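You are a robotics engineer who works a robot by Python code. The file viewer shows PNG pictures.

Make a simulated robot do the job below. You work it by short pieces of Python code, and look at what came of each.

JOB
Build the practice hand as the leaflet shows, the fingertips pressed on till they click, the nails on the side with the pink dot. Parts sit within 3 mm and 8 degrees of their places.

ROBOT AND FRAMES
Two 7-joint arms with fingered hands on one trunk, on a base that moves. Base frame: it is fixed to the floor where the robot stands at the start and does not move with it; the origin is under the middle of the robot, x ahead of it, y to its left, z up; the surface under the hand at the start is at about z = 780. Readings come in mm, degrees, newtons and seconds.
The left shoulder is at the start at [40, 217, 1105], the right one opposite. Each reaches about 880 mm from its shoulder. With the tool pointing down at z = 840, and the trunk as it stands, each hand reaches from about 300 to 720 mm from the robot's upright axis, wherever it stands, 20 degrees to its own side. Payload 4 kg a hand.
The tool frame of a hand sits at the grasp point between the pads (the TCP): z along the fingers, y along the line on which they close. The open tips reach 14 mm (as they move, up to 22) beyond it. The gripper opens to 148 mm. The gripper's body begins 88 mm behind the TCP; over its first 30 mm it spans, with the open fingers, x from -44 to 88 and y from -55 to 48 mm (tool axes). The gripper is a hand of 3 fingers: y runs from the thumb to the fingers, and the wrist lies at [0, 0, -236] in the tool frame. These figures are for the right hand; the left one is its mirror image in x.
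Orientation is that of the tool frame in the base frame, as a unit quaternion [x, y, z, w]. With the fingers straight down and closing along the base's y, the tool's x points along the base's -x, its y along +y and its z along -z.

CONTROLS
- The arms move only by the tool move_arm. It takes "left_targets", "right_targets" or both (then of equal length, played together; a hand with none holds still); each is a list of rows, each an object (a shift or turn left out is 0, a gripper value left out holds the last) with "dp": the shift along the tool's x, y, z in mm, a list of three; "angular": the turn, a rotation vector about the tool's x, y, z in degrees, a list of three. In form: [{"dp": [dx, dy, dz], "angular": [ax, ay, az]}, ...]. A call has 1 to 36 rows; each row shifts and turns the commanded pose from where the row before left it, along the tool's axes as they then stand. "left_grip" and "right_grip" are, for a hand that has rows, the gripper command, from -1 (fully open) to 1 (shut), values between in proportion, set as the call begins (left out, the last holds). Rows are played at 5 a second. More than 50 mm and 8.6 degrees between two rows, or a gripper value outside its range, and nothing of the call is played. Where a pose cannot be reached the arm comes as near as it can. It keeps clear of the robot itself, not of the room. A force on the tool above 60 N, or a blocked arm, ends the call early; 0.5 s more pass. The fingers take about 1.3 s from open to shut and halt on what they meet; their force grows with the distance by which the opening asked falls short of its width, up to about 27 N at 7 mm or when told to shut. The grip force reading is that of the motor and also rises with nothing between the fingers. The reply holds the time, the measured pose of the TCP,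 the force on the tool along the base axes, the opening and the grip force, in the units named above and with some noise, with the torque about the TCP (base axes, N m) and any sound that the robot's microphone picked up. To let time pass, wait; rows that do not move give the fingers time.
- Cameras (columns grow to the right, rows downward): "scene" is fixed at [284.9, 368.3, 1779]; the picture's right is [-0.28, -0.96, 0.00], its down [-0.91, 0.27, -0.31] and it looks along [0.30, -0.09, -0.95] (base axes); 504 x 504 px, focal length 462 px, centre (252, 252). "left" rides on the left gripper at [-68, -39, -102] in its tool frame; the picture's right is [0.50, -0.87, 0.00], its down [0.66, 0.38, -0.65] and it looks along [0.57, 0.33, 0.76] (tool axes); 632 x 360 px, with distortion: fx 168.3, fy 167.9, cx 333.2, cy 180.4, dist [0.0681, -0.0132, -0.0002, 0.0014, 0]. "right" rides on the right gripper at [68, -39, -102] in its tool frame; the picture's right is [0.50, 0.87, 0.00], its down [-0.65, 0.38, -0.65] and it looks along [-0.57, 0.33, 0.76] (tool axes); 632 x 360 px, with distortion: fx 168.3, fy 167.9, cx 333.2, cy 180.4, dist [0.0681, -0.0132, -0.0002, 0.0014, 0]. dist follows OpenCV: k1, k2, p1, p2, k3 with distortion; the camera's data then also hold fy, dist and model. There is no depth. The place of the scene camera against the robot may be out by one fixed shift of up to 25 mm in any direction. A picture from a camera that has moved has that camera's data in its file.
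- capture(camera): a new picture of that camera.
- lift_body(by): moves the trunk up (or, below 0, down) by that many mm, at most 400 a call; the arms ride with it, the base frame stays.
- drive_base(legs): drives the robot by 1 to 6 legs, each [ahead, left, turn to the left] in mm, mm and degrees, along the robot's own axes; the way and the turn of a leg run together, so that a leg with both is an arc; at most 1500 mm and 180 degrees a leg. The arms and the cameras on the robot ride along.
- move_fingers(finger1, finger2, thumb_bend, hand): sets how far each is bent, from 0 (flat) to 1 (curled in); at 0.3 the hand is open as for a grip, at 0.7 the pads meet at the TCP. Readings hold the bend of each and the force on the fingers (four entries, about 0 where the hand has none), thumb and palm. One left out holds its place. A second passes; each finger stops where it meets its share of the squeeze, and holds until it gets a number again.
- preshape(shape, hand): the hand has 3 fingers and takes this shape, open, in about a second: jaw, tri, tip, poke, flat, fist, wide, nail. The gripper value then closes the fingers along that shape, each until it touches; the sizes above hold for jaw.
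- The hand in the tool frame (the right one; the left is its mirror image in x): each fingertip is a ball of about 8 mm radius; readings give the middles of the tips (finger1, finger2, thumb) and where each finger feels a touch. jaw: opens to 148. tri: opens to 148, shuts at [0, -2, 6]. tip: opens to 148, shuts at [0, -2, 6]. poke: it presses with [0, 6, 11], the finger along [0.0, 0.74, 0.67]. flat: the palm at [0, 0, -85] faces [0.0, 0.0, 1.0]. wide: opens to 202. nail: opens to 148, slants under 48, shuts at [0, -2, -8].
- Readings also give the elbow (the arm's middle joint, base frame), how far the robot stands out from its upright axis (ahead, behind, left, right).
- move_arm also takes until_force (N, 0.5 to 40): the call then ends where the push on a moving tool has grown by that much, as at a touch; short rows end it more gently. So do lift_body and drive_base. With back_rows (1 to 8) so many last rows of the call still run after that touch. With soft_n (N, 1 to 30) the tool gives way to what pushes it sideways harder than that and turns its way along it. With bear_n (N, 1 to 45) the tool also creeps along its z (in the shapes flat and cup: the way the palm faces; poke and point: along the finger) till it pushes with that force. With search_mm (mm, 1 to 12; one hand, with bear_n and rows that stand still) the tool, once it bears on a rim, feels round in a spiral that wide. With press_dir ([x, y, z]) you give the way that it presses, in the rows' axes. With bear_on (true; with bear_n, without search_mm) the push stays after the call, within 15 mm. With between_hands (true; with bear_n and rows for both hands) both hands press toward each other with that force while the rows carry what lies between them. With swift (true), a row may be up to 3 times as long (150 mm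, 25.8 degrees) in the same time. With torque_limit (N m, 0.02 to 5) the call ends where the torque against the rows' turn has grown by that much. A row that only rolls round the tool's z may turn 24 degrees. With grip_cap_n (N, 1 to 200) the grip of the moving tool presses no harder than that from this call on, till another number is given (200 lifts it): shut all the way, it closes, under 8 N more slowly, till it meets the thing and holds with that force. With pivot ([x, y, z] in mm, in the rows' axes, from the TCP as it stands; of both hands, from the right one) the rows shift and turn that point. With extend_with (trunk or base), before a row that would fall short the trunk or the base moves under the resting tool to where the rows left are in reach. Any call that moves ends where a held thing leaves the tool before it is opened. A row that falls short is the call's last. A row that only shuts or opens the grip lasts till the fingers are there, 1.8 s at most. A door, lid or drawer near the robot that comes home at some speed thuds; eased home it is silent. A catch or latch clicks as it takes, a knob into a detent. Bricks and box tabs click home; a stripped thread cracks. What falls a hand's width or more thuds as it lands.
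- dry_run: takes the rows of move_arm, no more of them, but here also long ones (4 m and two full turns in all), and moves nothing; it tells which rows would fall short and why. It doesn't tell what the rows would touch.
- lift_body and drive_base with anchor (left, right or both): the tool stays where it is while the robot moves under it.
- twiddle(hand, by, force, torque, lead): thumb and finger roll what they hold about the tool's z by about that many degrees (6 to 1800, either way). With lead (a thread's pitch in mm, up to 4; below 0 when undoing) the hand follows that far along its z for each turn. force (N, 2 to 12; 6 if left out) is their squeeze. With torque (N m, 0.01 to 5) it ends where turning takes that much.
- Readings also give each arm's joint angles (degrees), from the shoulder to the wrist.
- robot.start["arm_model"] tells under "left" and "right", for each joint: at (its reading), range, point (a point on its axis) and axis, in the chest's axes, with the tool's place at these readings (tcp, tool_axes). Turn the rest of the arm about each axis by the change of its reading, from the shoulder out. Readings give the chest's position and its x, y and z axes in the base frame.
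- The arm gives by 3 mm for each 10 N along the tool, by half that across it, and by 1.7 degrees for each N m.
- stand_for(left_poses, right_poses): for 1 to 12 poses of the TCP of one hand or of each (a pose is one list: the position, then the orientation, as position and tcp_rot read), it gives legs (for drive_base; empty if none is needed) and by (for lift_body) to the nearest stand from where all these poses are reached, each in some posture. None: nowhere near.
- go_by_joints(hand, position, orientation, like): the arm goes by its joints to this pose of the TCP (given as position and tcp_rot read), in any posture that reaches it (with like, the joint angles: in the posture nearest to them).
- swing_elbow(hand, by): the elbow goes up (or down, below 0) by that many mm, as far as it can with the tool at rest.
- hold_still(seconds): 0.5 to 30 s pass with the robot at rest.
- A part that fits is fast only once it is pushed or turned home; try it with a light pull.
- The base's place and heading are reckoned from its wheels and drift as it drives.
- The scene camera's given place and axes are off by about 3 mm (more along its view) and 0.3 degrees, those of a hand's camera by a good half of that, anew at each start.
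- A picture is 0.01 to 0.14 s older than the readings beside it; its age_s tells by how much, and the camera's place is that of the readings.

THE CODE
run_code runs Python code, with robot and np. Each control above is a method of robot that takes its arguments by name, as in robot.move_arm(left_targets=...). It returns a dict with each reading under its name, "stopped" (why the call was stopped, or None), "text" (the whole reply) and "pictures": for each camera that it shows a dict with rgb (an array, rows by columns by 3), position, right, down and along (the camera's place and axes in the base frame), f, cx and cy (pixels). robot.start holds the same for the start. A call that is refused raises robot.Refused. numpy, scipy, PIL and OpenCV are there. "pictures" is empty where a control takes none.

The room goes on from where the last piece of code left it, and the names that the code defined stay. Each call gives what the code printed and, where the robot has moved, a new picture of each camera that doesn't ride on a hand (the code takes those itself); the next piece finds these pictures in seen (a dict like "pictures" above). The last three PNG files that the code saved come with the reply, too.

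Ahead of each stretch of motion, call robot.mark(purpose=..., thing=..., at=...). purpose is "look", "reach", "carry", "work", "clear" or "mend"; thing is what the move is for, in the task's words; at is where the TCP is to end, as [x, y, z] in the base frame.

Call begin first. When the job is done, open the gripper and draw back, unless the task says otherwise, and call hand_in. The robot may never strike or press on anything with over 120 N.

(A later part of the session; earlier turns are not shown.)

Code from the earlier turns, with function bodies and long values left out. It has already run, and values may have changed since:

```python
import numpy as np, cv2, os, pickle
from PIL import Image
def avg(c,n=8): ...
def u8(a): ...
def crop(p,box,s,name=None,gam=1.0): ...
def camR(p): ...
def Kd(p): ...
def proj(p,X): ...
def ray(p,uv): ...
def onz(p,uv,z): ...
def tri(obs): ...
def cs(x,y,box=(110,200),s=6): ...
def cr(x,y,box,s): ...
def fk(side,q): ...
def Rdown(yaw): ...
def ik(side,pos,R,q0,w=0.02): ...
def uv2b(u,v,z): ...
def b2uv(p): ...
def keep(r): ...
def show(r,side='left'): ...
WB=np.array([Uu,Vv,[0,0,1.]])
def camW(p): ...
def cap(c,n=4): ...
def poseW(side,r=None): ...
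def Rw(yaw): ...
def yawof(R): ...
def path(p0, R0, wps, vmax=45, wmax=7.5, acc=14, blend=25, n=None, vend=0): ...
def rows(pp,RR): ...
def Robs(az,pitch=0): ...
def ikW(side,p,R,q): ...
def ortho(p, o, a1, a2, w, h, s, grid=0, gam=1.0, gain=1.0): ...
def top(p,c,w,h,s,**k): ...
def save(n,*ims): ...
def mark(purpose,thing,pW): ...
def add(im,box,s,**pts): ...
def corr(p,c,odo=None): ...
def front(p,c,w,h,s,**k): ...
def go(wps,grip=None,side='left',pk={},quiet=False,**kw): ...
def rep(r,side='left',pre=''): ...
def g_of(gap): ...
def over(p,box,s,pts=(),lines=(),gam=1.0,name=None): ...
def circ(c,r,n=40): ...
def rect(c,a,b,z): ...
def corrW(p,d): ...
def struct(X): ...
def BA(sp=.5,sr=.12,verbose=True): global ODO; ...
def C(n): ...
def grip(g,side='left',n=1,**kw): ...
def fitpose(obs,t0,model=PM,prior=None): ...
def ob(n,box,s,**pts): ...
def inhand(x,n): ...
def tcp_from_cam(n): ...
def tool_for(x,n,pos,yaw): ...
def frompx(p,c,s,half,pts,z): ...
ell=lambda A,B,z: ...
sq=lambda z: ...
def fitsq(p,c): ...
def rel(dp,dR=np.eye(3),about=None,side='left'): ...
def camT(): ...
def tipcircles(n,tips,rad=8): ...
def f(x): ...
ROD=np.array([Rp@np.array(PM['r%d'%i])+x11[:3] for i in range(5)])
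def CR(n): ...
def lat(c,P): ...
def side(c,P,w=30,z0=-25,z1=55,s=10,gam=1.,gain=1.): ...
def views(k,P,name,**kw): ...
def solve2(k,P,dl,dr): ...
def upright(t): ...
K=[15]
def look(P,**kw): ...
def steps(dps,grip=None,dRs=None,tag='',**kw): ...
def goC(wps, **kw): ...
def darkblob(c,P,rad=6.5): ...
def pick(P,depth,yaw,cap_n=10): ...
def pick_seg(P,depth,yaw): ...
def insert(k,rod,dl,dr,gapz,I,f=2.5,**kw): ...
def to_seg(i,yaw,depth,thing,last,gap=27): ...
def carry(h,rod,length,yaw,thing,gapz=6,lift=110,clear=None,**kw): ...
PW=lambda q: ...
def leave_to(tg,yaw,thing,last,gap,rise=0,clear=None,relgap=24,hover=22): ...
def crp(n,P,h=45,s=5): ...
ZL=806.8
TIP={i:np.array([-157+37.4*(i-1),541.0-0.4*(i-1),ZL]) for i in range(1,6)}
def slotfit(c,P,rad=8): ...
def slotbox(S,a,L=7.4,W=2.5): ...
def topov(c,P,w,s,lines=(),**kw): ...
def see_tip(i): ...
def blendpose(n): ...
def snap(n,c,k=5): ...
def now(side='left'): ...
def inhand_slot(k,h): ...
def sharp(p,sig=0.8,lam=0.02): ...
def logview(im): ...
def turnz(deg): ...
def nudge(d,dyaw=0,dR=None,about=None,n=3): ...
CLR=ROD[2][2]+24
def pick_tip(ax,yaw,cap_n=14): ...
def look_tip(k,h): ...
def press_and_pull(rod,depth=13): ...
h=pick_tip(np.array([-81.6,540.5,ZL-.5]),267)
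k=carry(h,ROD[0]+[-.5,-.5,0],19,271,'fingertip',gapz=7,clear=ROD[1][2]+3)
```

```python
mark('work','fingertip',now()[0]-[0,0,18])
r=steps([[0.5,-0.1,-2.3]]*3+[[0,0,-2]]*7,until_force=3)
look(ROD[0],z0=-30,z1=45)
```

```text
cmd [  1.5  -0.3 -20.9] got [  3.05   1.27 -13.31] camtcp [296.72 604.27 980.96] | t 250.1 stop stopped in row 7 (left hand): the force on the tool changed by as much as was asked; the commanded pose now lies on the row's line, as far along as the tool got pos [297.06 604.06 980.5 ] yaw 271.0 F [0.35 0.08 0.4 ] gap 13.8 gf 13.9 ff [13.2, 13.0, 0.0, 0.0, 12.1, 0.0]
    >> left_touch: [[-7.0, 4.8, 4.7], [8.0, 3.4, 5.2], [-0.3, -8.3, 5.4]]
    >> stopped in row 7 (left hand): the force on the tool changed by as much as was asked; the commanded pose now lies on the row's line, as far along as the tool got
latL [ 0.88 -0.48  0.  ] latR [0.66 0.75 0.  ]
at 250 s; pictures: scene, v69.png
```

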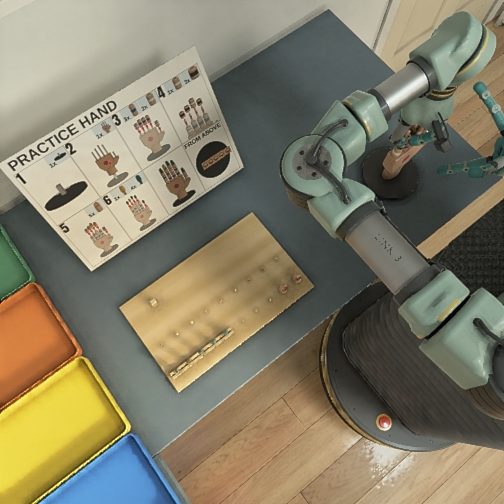

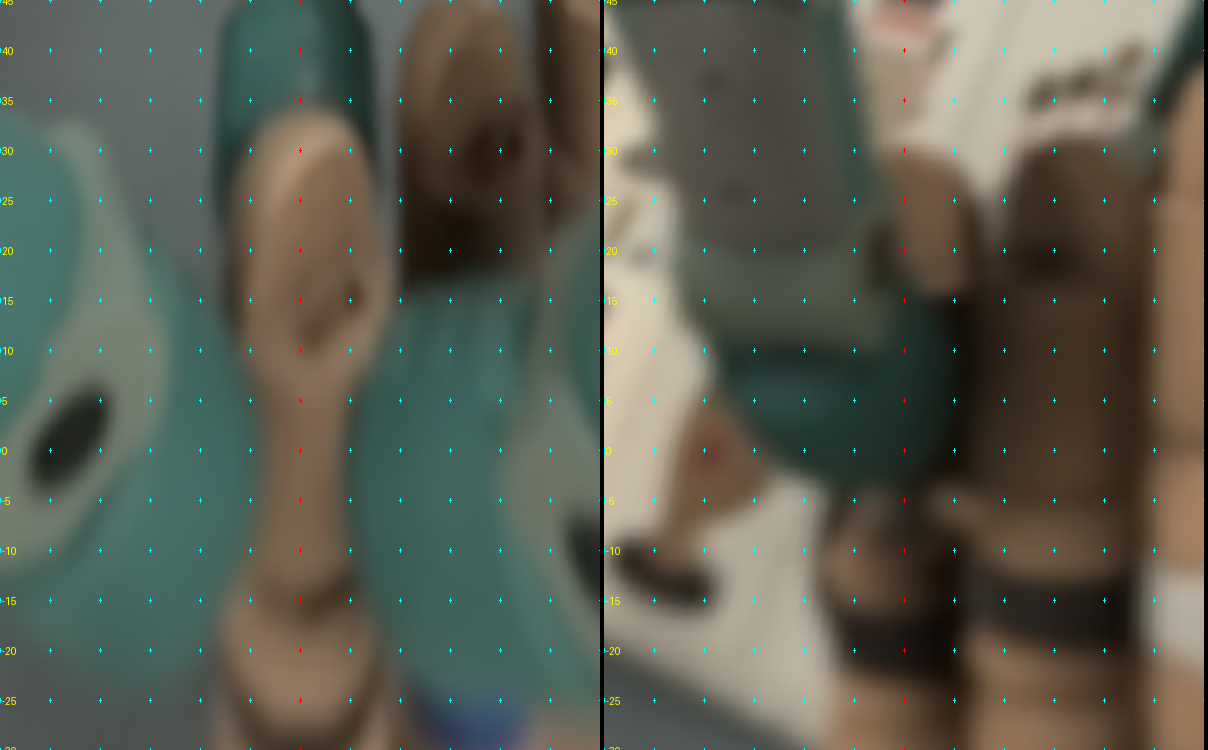

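```python
ok=press_and_pull(ROD[0],12)
```

```text
cmd [  0.   0. -12.] got [-1.42 -2.19 -7.03] camtcp [295.3  602.09 973.93] | t 252.2 stop None pos [295.03 601.63 973.5 ] yaw 271.2 F [-0.94 -0.49  9.3 ] gap 14.3 gf 14.2 ff [14.8, 14.5, 0.1, 0.0, 13.2, 0.0]
    >> left_touch: [[-6.8, 4.6, 5.2], [7.8, 4.9, 4.5], [0.2, -6.9, 4.7]]
    >> heard: snap
up 6.969953179910817
cmd [0.   0.   6.97] got [0.15 1.09 0.59] camtcp [295.45 603.18 974.51] | t 253.4 stop None pos [295.86 602.92 974.1 ] yaw 271.1 F [-1.11 -1.18 -1.1 ] gap 14.3 gf 13.8 ff [13.6, 13.3, 0.0, 0.1, 11.9, 0.1]
    >> left_mean force: [-0.31, -0.02, -0.35]
    >> left_touch: [[-7.0, 4.8, 5.0], [8.9, 5.6, 4.8], [0.0, -7.7, 4.8]]
    >> right_mean force: [-0.15, 0.11, 0.05]
latL [ 0.87 -0.49  0.  ] latR [0.66 0.75 0.  ]
risen 0.5869772951199366
at 253 s; pictures: scene, v70.png
```

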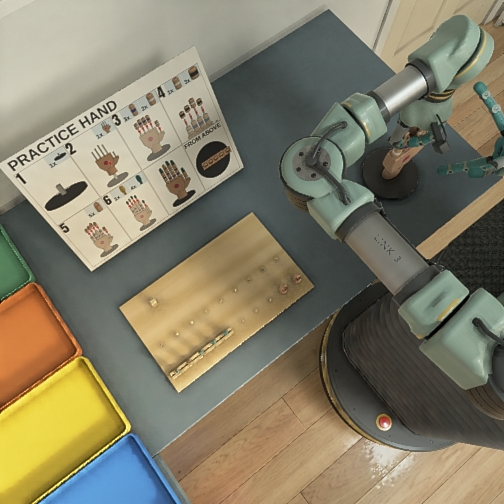

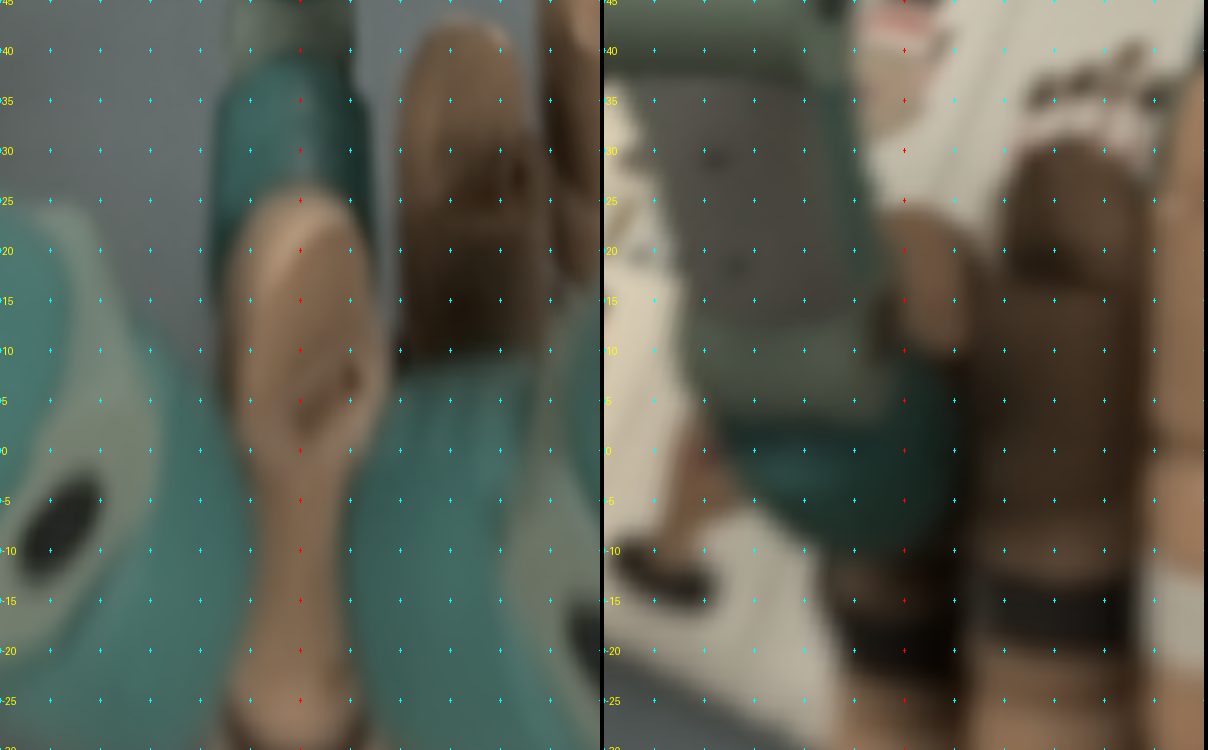

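```python
r=steps([[0,0,1.4]]+[[0,0,0]]*2)
Fz=r['left_mean force'][2]; print(Fz)
if Fz<-1.0:
    r=steps([[0,0,-1.4]])
    leave_to(TIP[5]+[0,1,2],210,'fingertip','fingertip',27,clear=CLR-9,hover=32)
    ax,a=see_tip(5)
```

```text
cmd [0.  0.  1.4] got [0.72 0.49 1.75] camtcp [296.17 603.67 976.26] | t 254.1 stop None pos [296.65 603.57 975.5 ] yaw 271.1 F [ 0.01 -1.08 -2.  ] gap 14.3 gf 14.2 ff [13.5, 13.1, 0.1, 0.1, 11.2, 0.1]
    >> left_mean force: [0.06, -0.45, -2.71]
    >> left_touch: [[-6.7, 5.1, 5.2], [8.4, 5.0, 5.7], [0.6, -7.4, 5.1]]
    >> right_mean force: [0.32, -0.38, -0.18]
-2.71
cmd [ 0.   0.  -1.4] got [-0.12  0.28 -0.1 ] camtcp [296.05 603.95 976.16] | t 254.7 stop None pos [296.31 604.35 976.  ] yaw 271.2 F [-0.28  0.11 -1.4 ] gap 14.3 gf 13.5 ff [13.6, 13.0, 0.0, 0.1, 11.5, 0.1]
    >> left_touch: [[-7.6, 4.6, 5.1], [7.8, 4.9, 5.6], [0.2, -7.1, 4.8]]
open | t 256.1 stop None pos [296.41 604.32 976.5 ] yaw 271.1 F [0.2  0.24 0.3 ] gap 24.1 gf 0.0 ff [0.0, 0.0, 0.0, 0.1, 0.1, 0.1]
    >> left_mean force: [0.03, -0.04, -0.51]
    >> right_mean force: [0.05, -0.1, 0.06]
camtcp [ -6.24 541.31 839.73] err [ 1.16  0.91 -1.07] tilt [ 0.07 -0.18] | t 260.4 stop None pos [ -6.47 541.02 839.  ] yaw 210.0 F [-0.71  0.39  0.2 ] gap 28.1 gf 0.0 ff [0.0, 0.1, 0.1, 0.0, 0.0, 0.0]
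slot [ -8.88 537.62 806.8 ] yaw -0.8724840100596581 size [6.66 2.47] axis [ -8.82 541.62 806.8 ] [-1.42  2.22  0.  ]
at 260 s; pictures: scene, v71.png
```

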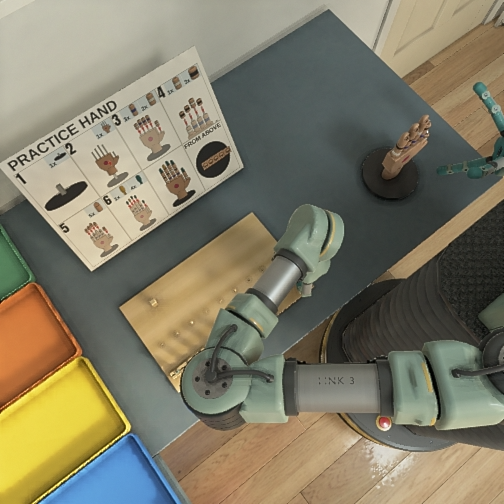

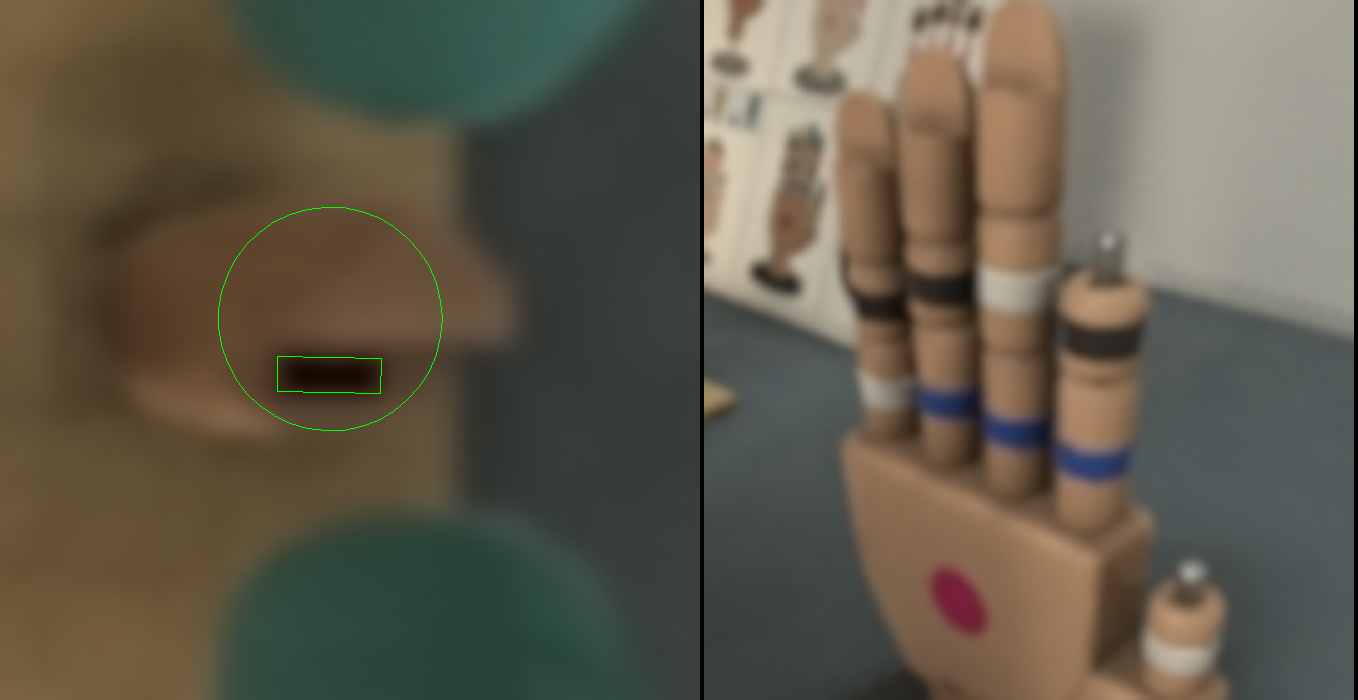

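```python
h=pick_tip(np.array([-8.5,541.3,ZL-.5]),210); h[2]-=.5
h[:2]*=.5
k=carry(h,ROD[3],19,213,'fingertip',gapz=7,clear=CLR-4)
look_tip(k,h)
```

```text
camtcp [ -8.72 539.92 808.93] err [-0.22 -1.38  1.13] tilt [0.01 0.39] | t 261.8 stop None pos [ -7.95 539.99 808.4 ] yaw 210.1 F [ 0.52 -0.31 -0.1 ] gap 28.1 gf 0.1 ff [0.0, 0.1, 0.1, 0.0, 0.0, 0.1]
grip | t 263.0 stop None pos [ -9.17 539.61 807.8 ] yaw 210.0 F [-0.78  0.74 -0.7 ] gap 12.0 gf 9.9 ff [7.1, 8.6, 0.0, 0.0, 9.2, 0.0]
    >> left_mean force: [0.14, 0.27, 0.46]
    >> left_touch: [[-7.0, 5.2, 4.5], [8.2, 5.3, 6.4], [0.0, -8.4, 5.5]]
    >> right_mean force: [-0.09, -0.32, -0.06]
   tips [[-12.2, 6.9, 5.0], [11.3, 7.4, 5.7], [0.3, -12.5, 6.1]]
axis in tool (expected) [ 1.12 -1.17  2.6 ]
camtcp [ 362.52  605.28 1001.25] err [ 0.67  1.33 -1.55] tilt [-0.29 -0.22] | t 267.8 stop None pos [ 363.07  604.93 1001.1 ] yaw 212.6 F [-0.15  0.17 -0.1 ] gap 12.8 gf 9.8 ff [7.1, 10.0, 0.1, 0.0, 9.8, 0.0]
    >> left_touch: [[-6.5, 3.7, 5.7], [8.7, 3.7, 5.6], [1.4, -7.6, 5.9]]
latL [ 0.02 -1.    0.  ] latR [0.83 0.55 0.  ]
tool yaw 212.66881382394493 A0 [362.66 606.07 999.15]
at 268 s; pictures: scene, g72.png, v73.png, g73.png
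```

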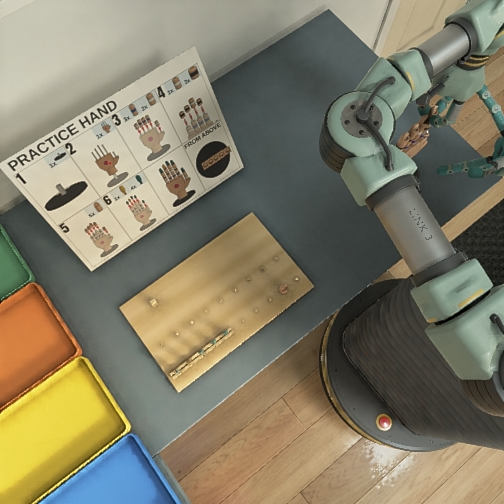

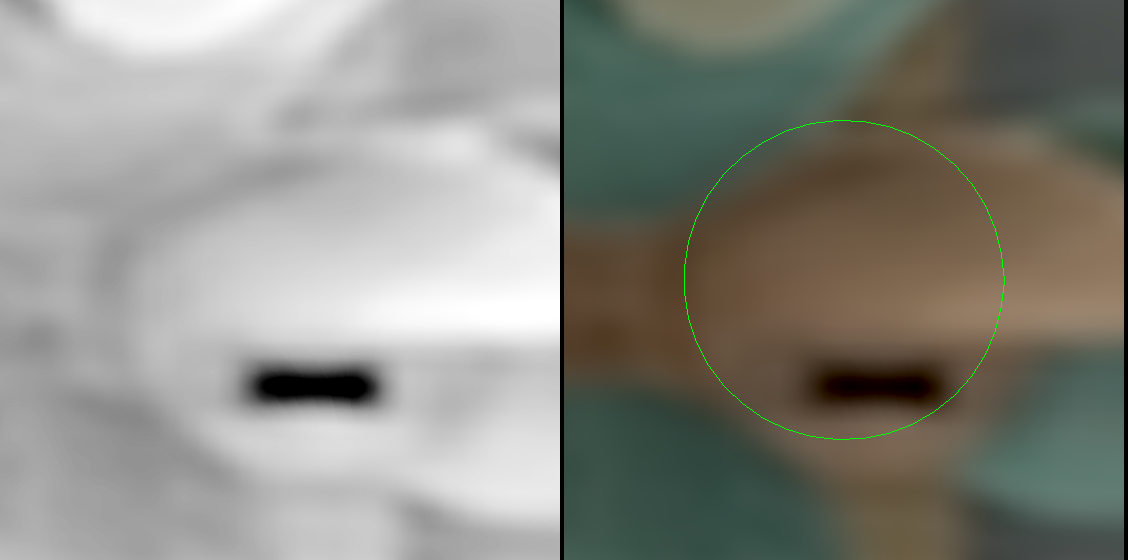

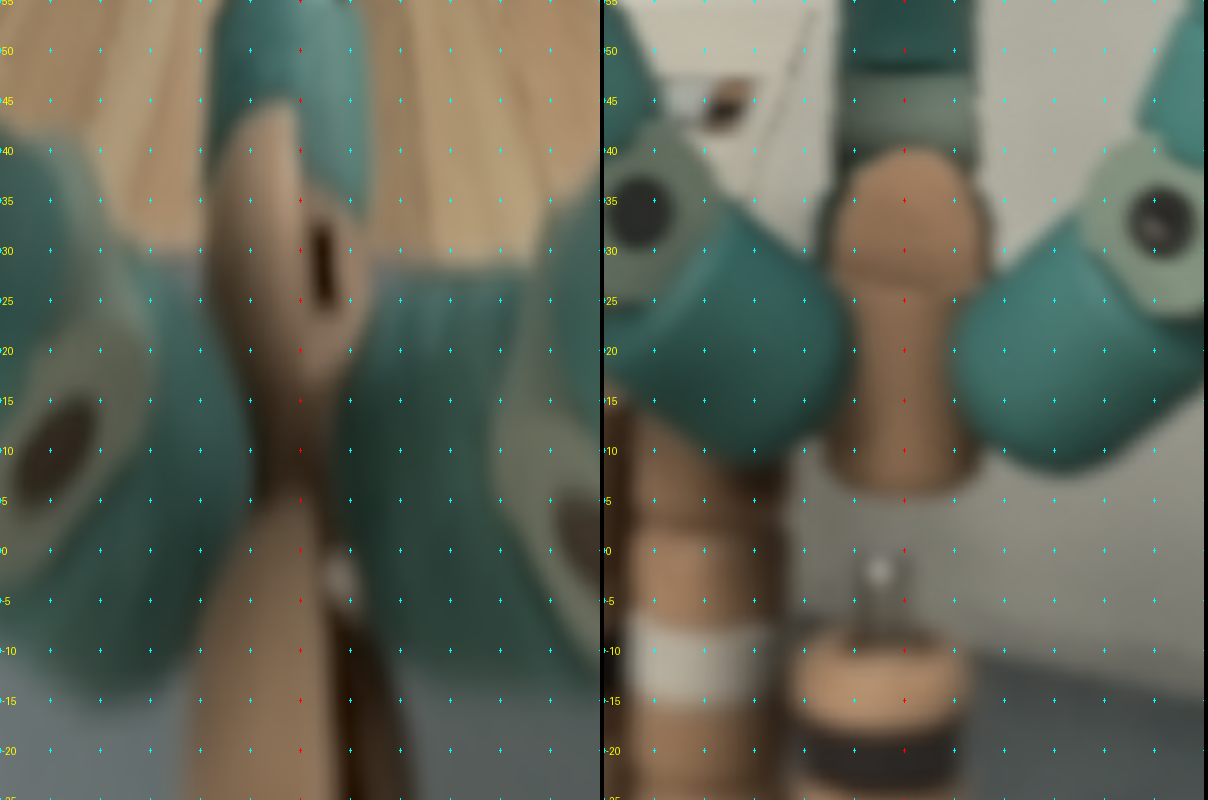

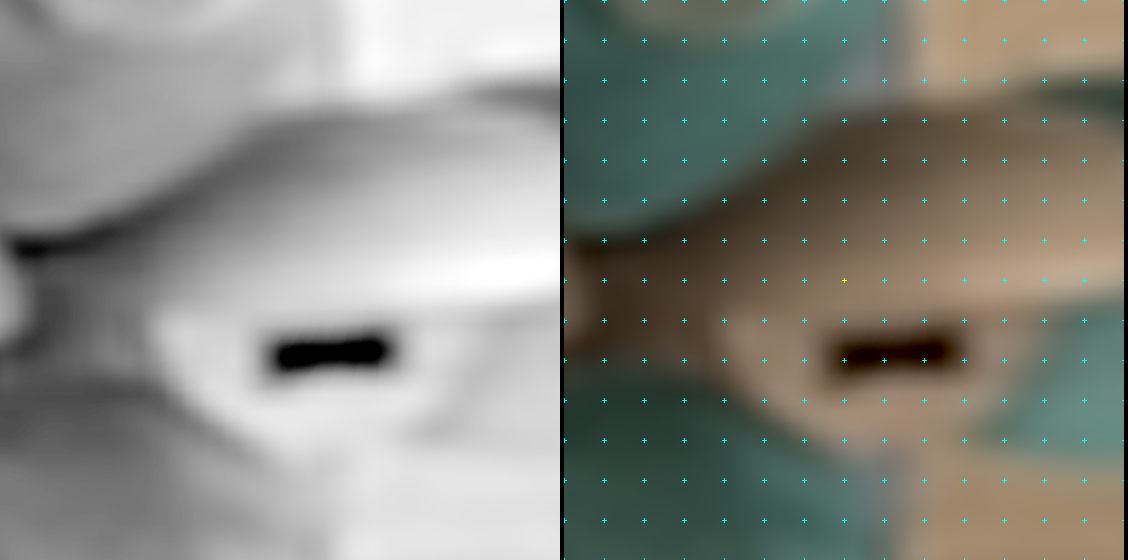

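```python
nudge([-0.6,-1.0,-4],-1)
look(ROD[3],z0=-30,z1=45)
```

```text
cmd [-0.6 -1.  -4. ] got [-1.67 -1.26 -3.69] | t 268.6 stop None pos [361.65 603.23 996.8 ] yaw 212.1 F [-0.76 -0.02 -0.2 ] gap 13.0 gf 9.6 ff [7.4, 10.4, 0.0, 0.0, 9.8, 0.0]
    >> left_touch: [[-6.9, 4.3, 5.5], [7.7, 4.5, 6.0], [1.2, -8.3, 6.3]]
latL [ 0.03 -1.    0.  ] latR [0.83 0.55 0.  ]
at 269 s; pictures: scene, v74.png
```

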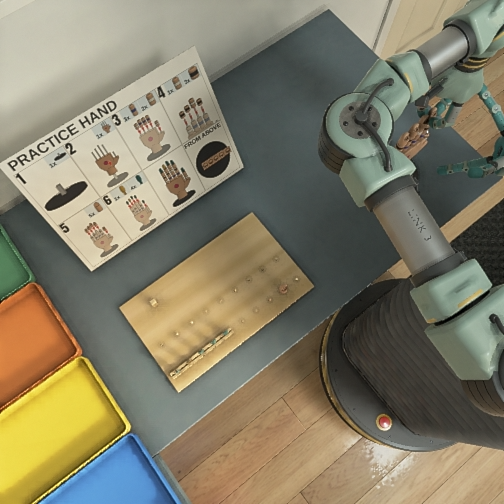

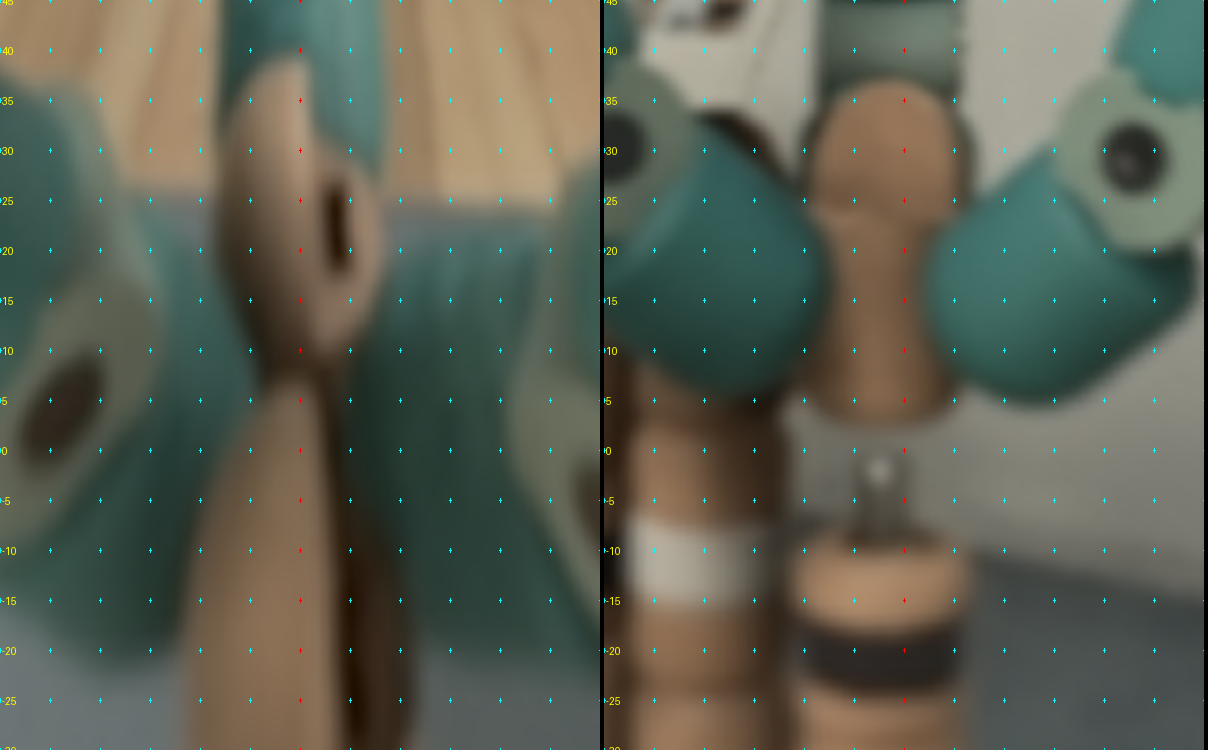

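```python
mark('work','fingertip',now()[0]-[0,0,13])
z0=now()[0][2]
r=steps([[0,0,-2]]*7,until_force=3)
dz=z0-now()[0][2]; print(dz)
if dz>5.8: ok=press_and_pull(ROD[3],13)
else: look(ROD[3],z0=-30,z1=45)
```

```text
cmd [  0   0 -14] got [ 0.54 -0.66 -5.91] camtcp [361.38 603.36 991.65] | t 270.3 stop stopped in row 6 (left hand): the force on the tool changed by as much as was asked; the commanded pose now lies on the row's line, as far along as the tool got pos [361.53 604.03 990.9 ] yaw 212.1 F [-0.56  0.22  0.8 ] gap 13.4 gf 12.5 ff [9.3, 12.8, 0.0, 0.0, 11.6, 0.0]
    >> left_touch: [[-5.6, 3.7, 5.1], [7.9, 3.8, 4.8], [0.9, -8.2, 4.9]]
    >> stopped in row 6 (left hand): the force on the tool changed by as much as was asked; the commanded pose now lies on the row's line, as far along as the tool got
5.911807835228274
cmd [  0.   0. -13.] got [-0.13  0.87 -8.54] camtcp [361.25 604.23 983.11] | t 272.5 stop None pos [361.29 604.77 982.5 ] yaw 212.1 F [ 1.48 -1.98 11.2 ] gap 14.5 gf 13.7 ff [12.6, 16.7, 0.1, 0.0, 14.2, 0.1]
    >> left_touch: [[-5.8, 4.7, 4.8], [8.3, 3.8, 4.8], [0.5, -7.7, 5.4]]
    >> heard: snap
up 6.456759337018298
cmd [0.   0.   6.46] got [ 0.01 -0.19  1.85] camtcp [361.27 604.04 984.96] | t 274.3 stop None pos [361.63 603.99 984.5 ] yaw 212.1 F [ 0.21 -0.3   1.4 ] gap 14.0 gf 10.1 ff [10.3, 13.8, 0.0, 0.1, 12.7, 0.0]
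    >> left_mean force: [0.04, -0.71, 1.42]
    >> left_touch: [[-5.7, 4.5, 5.7], [8.1, 4.0, 5.0], [1.3, -8.5, 4.4]]
    >> right_mean force: [0.17, 0.33, 0.34]
latL [ 0.03 -1.    0.  ] latR [0.83 0.55 0.  ]
risen 1.8501663682452545
at 274 s; pictures: scene, v75.png
```

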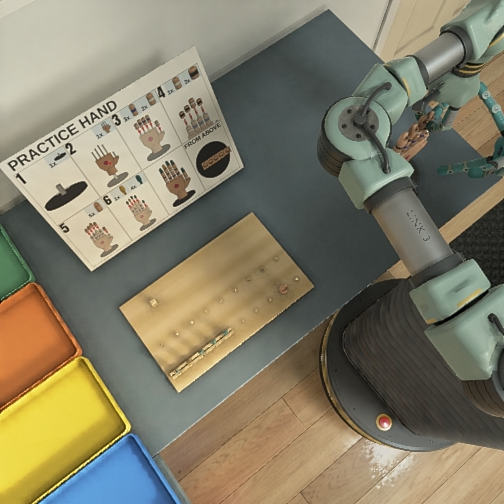

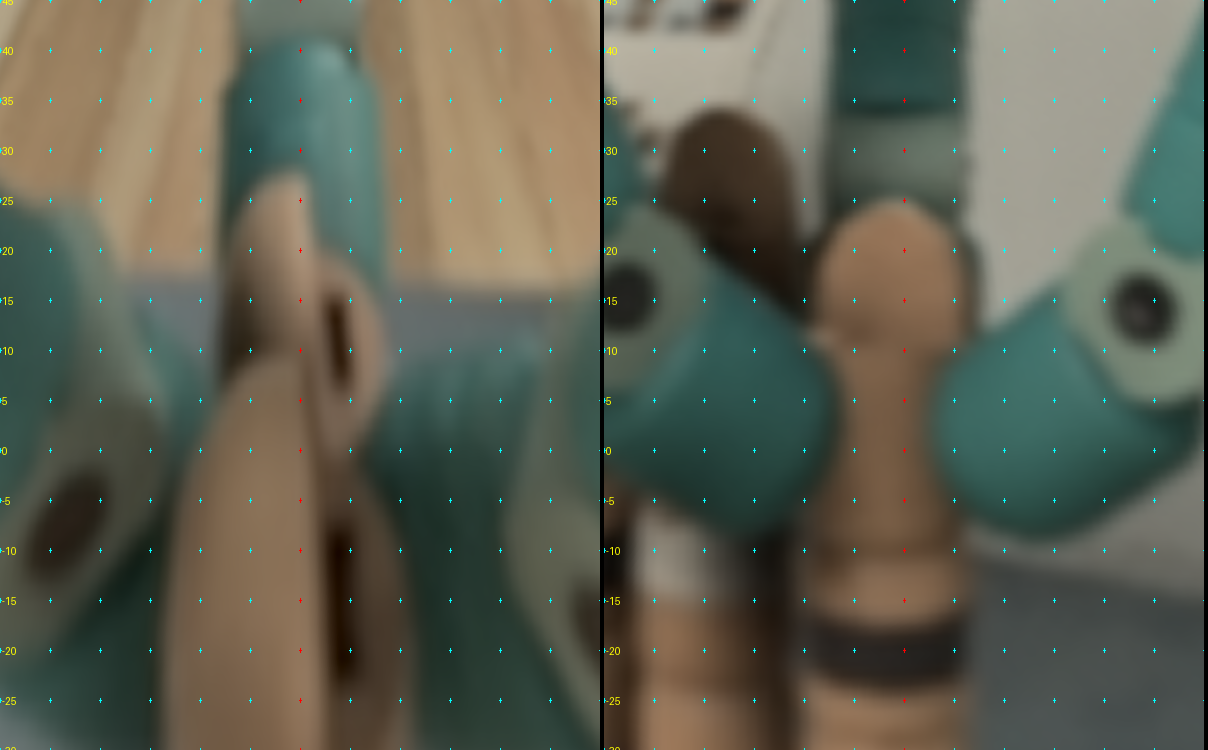

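```python
r=steps([[0,0,1.2]]*2+[[0,0,0]]*2); print(r['left_mean force'])
c=sharp(snap('L76','left',16)); K[0]=76
LED=ROD+[0,0,10.5]
save('g76.png',top(c,LED[3],16,16,16,gam=.7,grid=2),top(c,LED[2],16,16,16,gam=.7,grid=2),top(c,LED[1],16,16,16,gam=.7,grid=2))
save('h76.png',top(c,(329,604,912),75,30,10,gam=.8,grid=5))
for i in(3,2,1): print(slotfit(c,LED[i]+[0,-4,0]))
```

```text
cmd [0.  0.  2.4] got [-0.93  0.12  1.11] camtcp [360.33 604.16 986.07] | t 275.7 stop None pos [360.63 603.63 985.4 ] yaw 212.1 F [ 0.19 -0.07 -2.8 ] gap 12.8 gf 14.3 ff [8.8, 12.9, 0.0, 0.1, 12.2, 0.0]
    >> left_mean force: [-0.23, 0.0, -2.03]
    >> left_touch: [[-7.1, 4.0, 4.7], [9.1, 4.2, 6.4], [1.4, -8.3, 5.6]]
    >> right_mean force: [0.01, -0.1, 0.04]
[-0.23, 0.0, -2.03]
(array([361.27, 600.95, 985.2 ]), np.float64(5.798798582095339), array([7.1 , 2.01]))
(array([338.73, 601.45, 994.11]), np.float64(5.494866308206365), array([7.56, 2.36]))
(array([316.33, 601.84, 985.22]), np.float64(3.718255548537624), array([7.13, 2.48]))
at 276 s; pictures: scene, g76.png, h76.png
```

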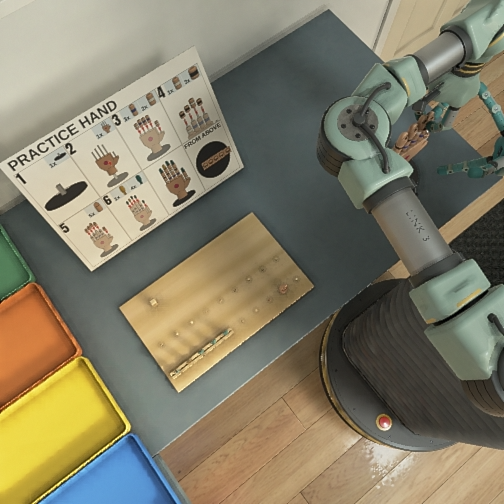

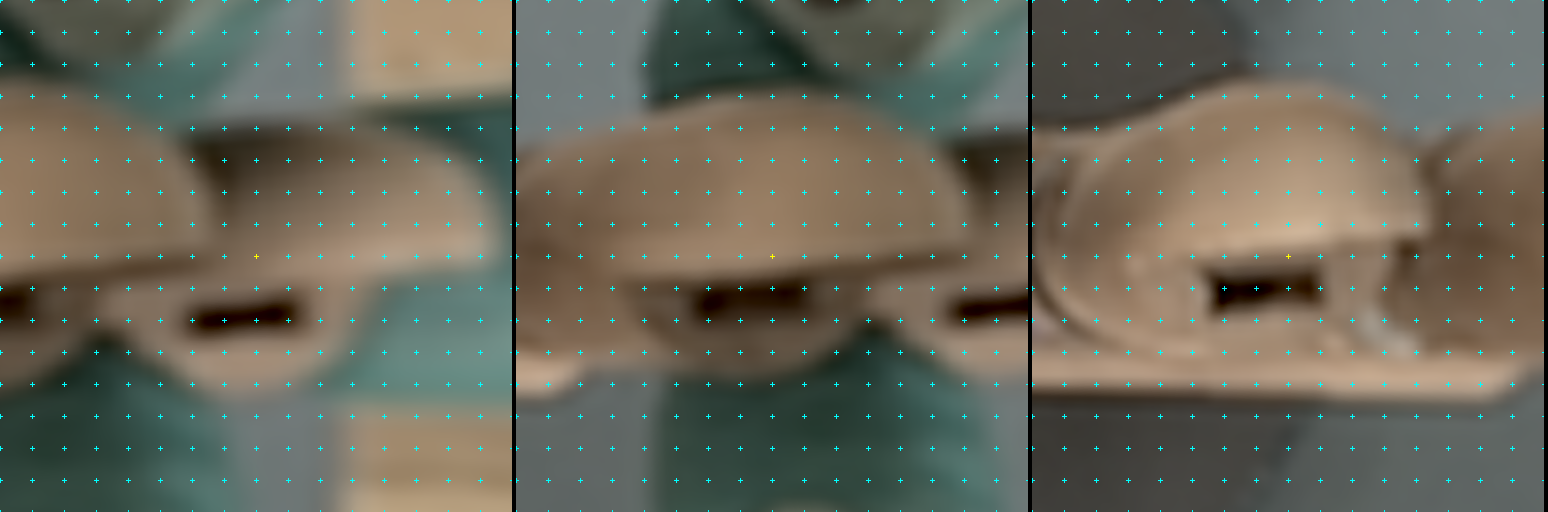

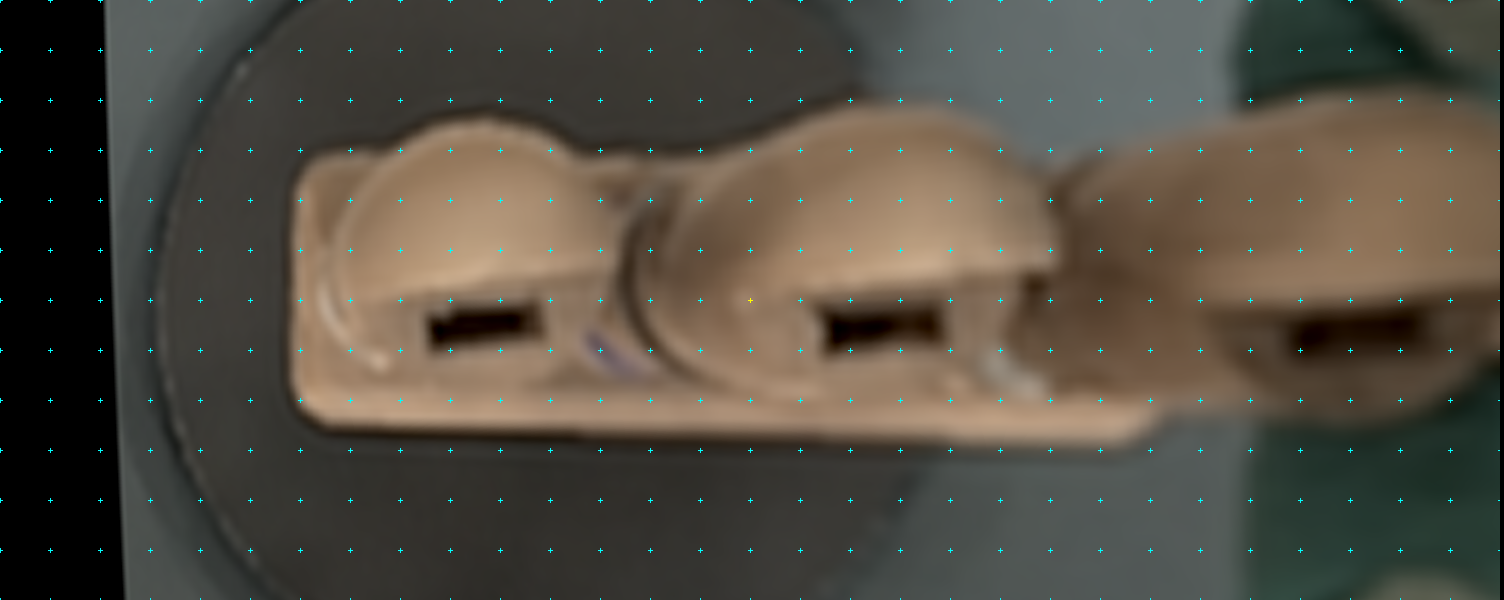

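```python
ims=[top(sharp(C(n)),(329,604,912),62,22,12,gam=.8) for n in('L73','L74','L75')]
Image.fromarray(np.vstack(ims)).save('h77.png')
for n in('L73','L74','L75','L76'):
    c=sharp(C(n)); o=[slotfit(c,LED[i]+[0,-3,0]) for i in range(3 if n in('L75','L76') else 2)]
    print(n,[(s[0][:2],round(s[1],1)) for s in o],'row',np.degrees(np.arctan2(*(o[-1][0]-o[0][0])[[1,0]])))
```

```text
L73 [(array([295.95, 600.23]), np.float64(7.5)), (array([318.16, 600.48]), np.float64(5.3))] row 0.6220513718525094
L74 [(array([296.15, 600.13]), np.float64(8.4)), (array([318.2, 600.2]), np.float64(6.4))] row 0.17723007042041694
L75 [(array([295.66, 600.77]), np.float64(8.0)), (array([318.01, 601.04]), np.float64(6.6)), (array([340.28, 601.05]), np.float64(2.7))] row 0.3522398894599815
L76 [(array([294.19, 601.79]), np.float64(6.8)), (array([316.33, 601.84]), np.float64(3.7)), (array([338.73, 601.45]), np.float64(5.5))] row -0.43857494577892736
at 276 s; pictures: h77.png
```

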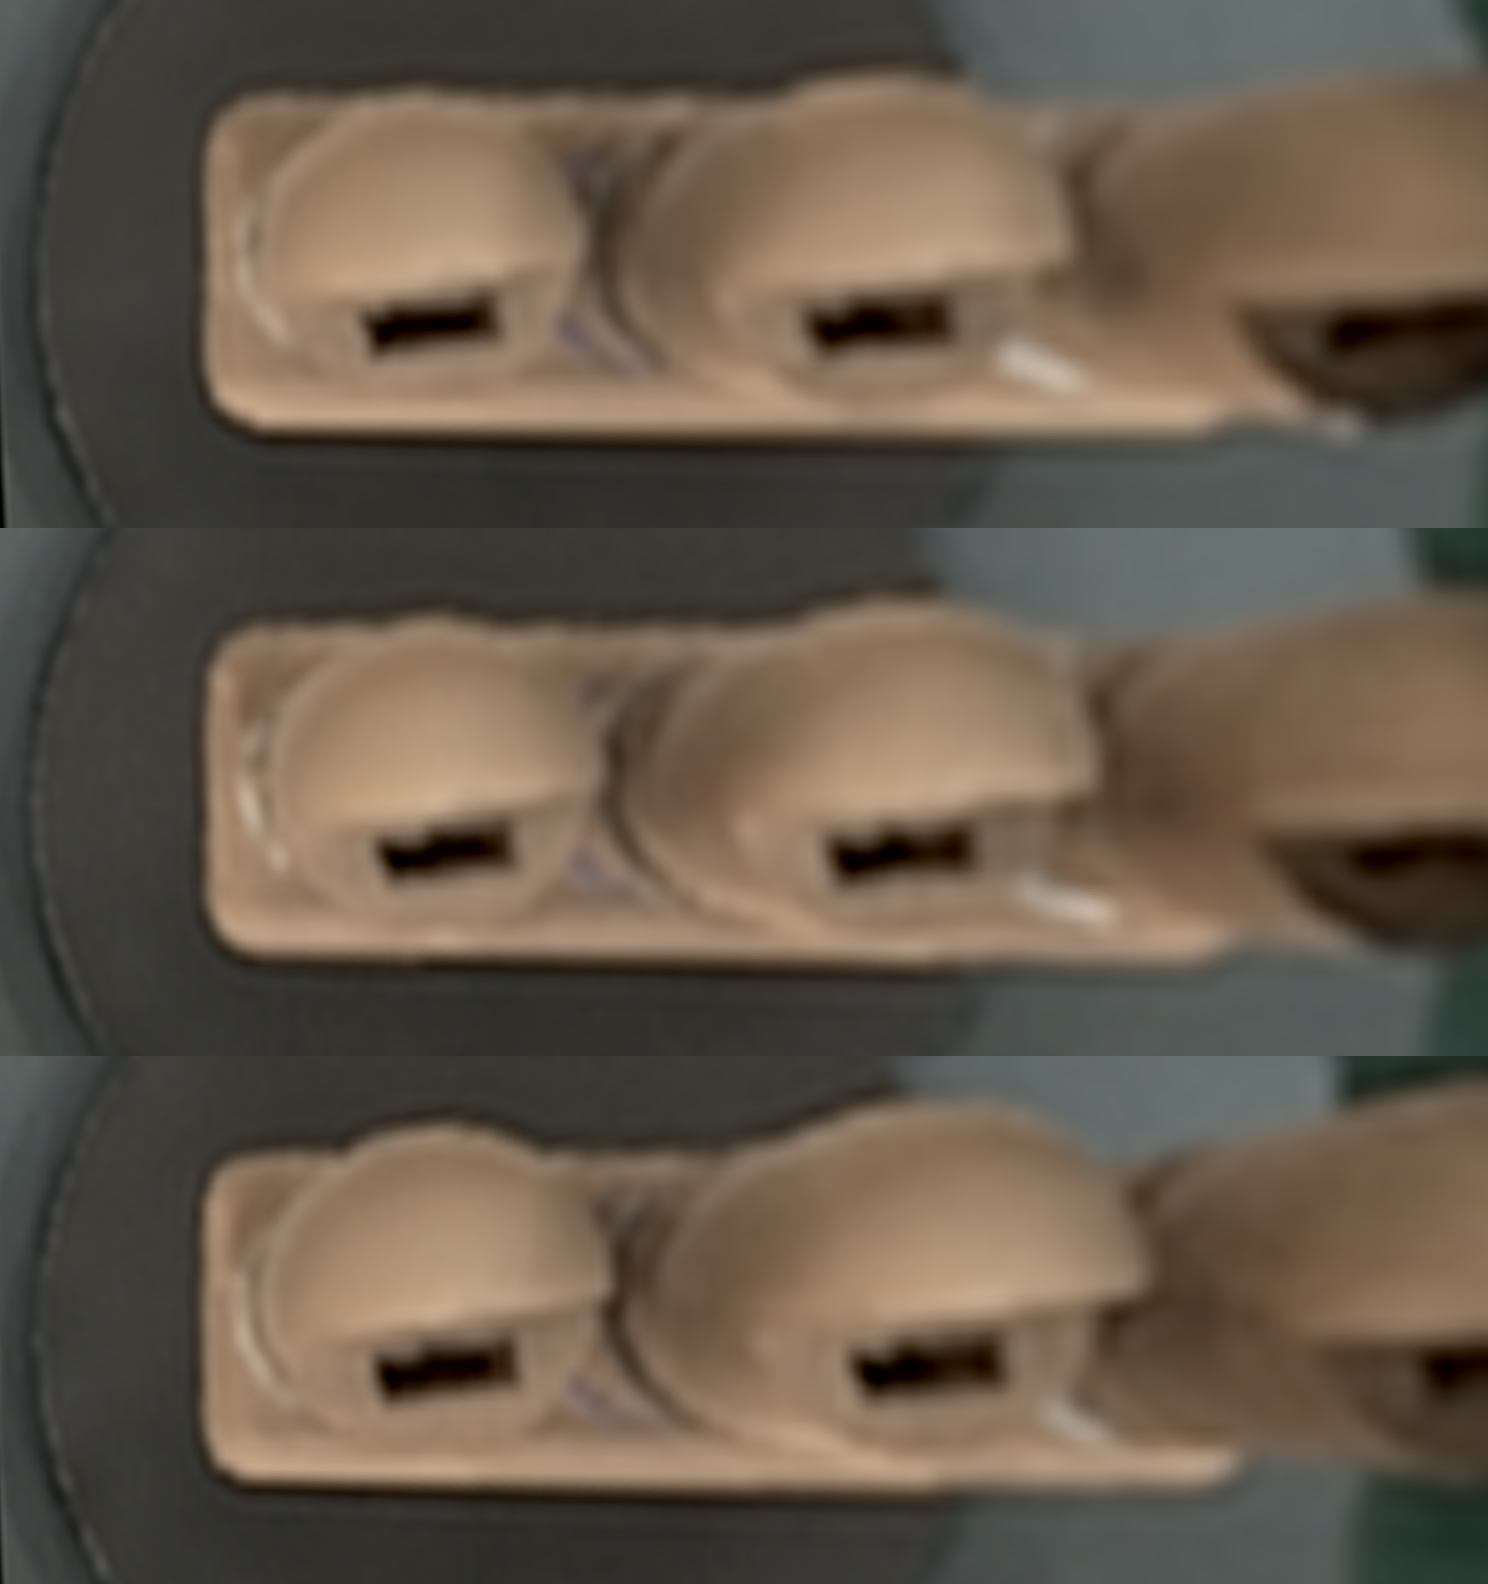

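```python
mark('mend','fingertip',now()[0])
R=poseW('left')[1]
rw=[{'dp':[0,0,1.6],'angular':[0,0,0]}]+[{'dp':[0,0,0],'angular':[0,0,1.5]}]*4+[{'dp':[0,0,0]}]*2
r=keep(robot.move_arm(left_targets=rw,torque_limit=0.15)); rep(r); print(r['left_moment'])
def slots(n,idx):
    c=sharp(C(n)); o=[slotfit(c,LED[i]+[0,-3,0]) for i in idx]
    print(n,[(i,s[0][:2],round(float(s[1]),1)) for i,s in zip(idx,o)],'row',np.degrees(np.arctan2(*(o[-1][0]-o[0][0])[[1,0]]))); return o
c=sharp(snap('L77','left',16)); K[0]=77; slots('L77',range(4))
save('g77.png',top(c,LED[3],16,16,16,gam=.7,grid=2),top(c,LED[2],16,16,16,gam=.7,grid=2))
save('h77b.png',top(c,(329,604,912),62,22,12,gam=.8))
```

```text
| t 277.7 stop None pos [361.48 604.16 984.2 ] yaw 205.9 F [ 0.47 -1.26  0.9 ] gap 12.8 gf 14.6 ff [10.1, 14.9, 0.1, 0.0, 13.0, 0.1]
    >> left_mean force: [-0.22, -0.16, 0.01]
    >> left_touch: [[-6.1, 5.2, 4.8], [8.6, 4.0, 4.3], [0.7, -8.0, 5.6]]
    >> right_mean force: [-0.18, 0.03, 0.05]
[0.01, 0.03, 0.04]
L77 [(0, array([295.44, 602.45]), 7.2), (1, array([317.98, 602.07]), 3.2), (2, array([339.38, 601.19]), 1.3), (3, array([361.61, 600.98]), 1.8)] row -1.2748053255159395
at 278 s; pictures: scene, g77.png, h77b.png
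```

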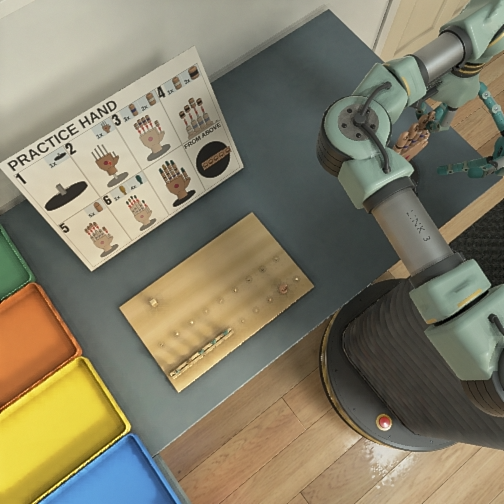

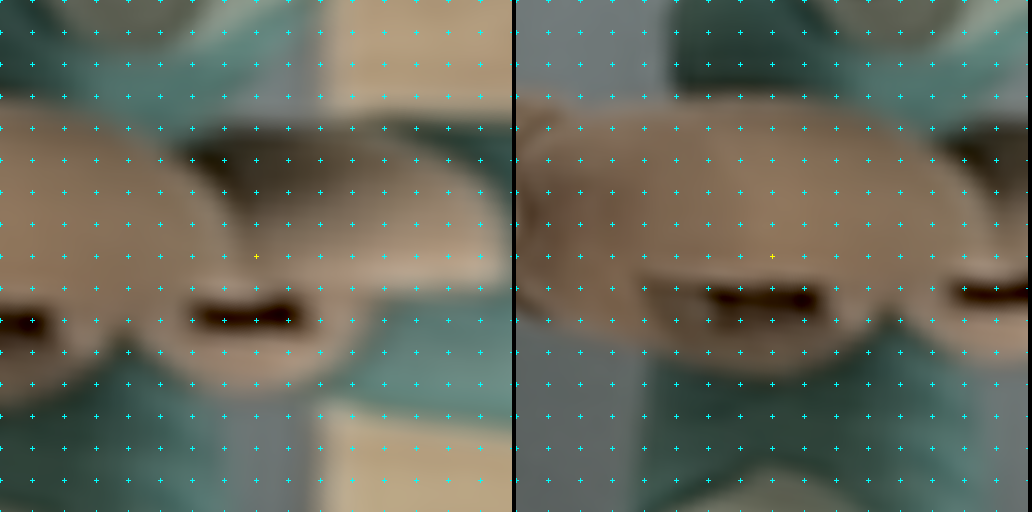

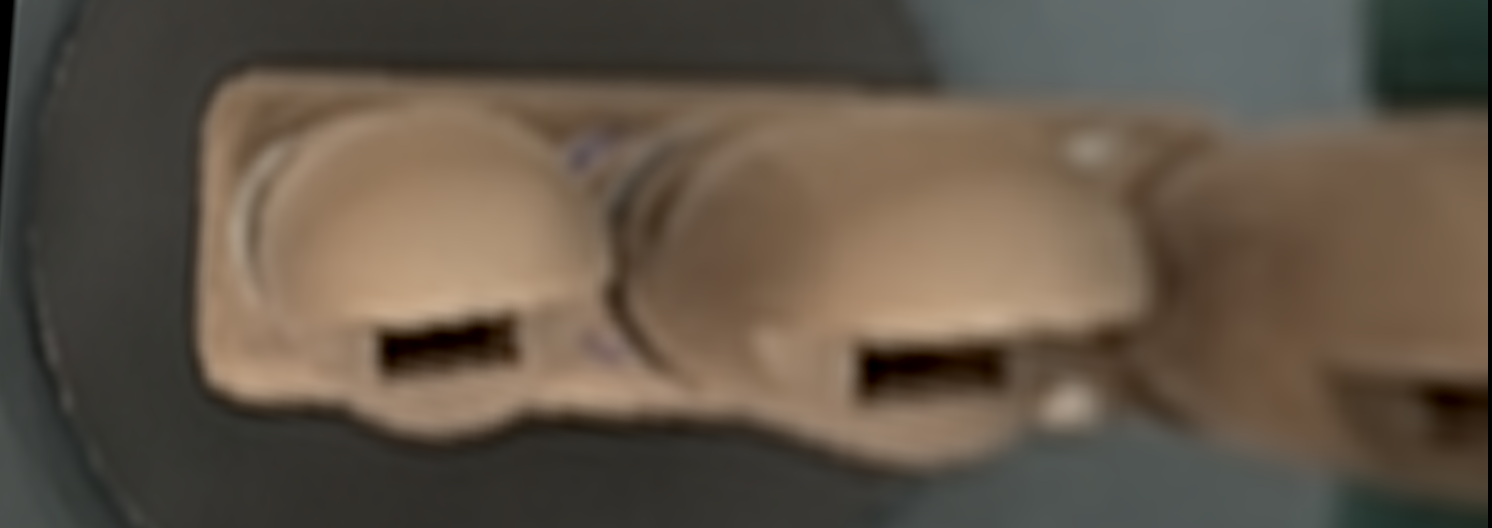

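```python
rw=[{'dp':[0,0,0],'angular':[0,0,1.5]}]*2+[{'dp':[0,0,0]}]
r=keep(robot.move_arm(left_targets=rw,torque_limit=0.15)); rep(r); print(r['left_moment'])
snap('L78','left',12); slots('L78',range(4))
r=grip(g_of(24))
c=sharp(snap('L79','left',16)); K[0]=79; slots('L79',range(4))
save('g79.png',top(c,LED[3],16,16,16,gam=.7,grid=2),top(c,LED[2],16,16,16,gam=.7,grid=2))
save('h79.png',top(c,(329,604,912),62,22,12,gam=.8))
```

```text
| t 278.9 stop None pos [360.85 603.11 985.4 ] yaw 202.7 F [ 0.32 -0.56 -0.2 ] gap 12.6 gf 13.8 ff [9.9, 14.1, 0.1, 0.0, 12.9, 0.0]
    >> left_touch: [[-6.0, 4.2, 4.7], [7.8, 4.4, 5.8], [0.5, -8.4, 5.2]]
[0.01, 0.01, 0.04]
L78 [(0, array([294.58, 601.17]), 5.9), (1, array([317.65, 600.72]), 1.3), (2, array([338.29, 599.69]), 2.2), (3, array([361.31, 599.54]), 0.8)] row -1.4028495654663842
grip | t 280.2 stop None pos [360.7  603.28 985.7 ] yaw 202.7 F [ 0.06 -0.13  0.4 ] gap 22.5 gf 0.0 ff [0.1, 0.1, 0.1, 0.1, 0.1, 0.1]
    >> left_mean force: [-0.22, -0.07, -0.17]
    >> right_mean force: [-0.26, -0.01, 0.36]
   tips [[-15.8, 9.0, 6.2], [16.5, 9.5, 5.4], [-0.7, -18.9, 6.6]]
L79 [(0, array([295.81, 599.29]), 5.9), (1, array([320.41, 598.76]), 0.8), (2, array([338.61, 597.47]), 23.4), (3, array([363.08, 598.14]), 7.1)] row -0.9824748830008558
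at 280 s; pictures: scene, g79.png, h79.png
```

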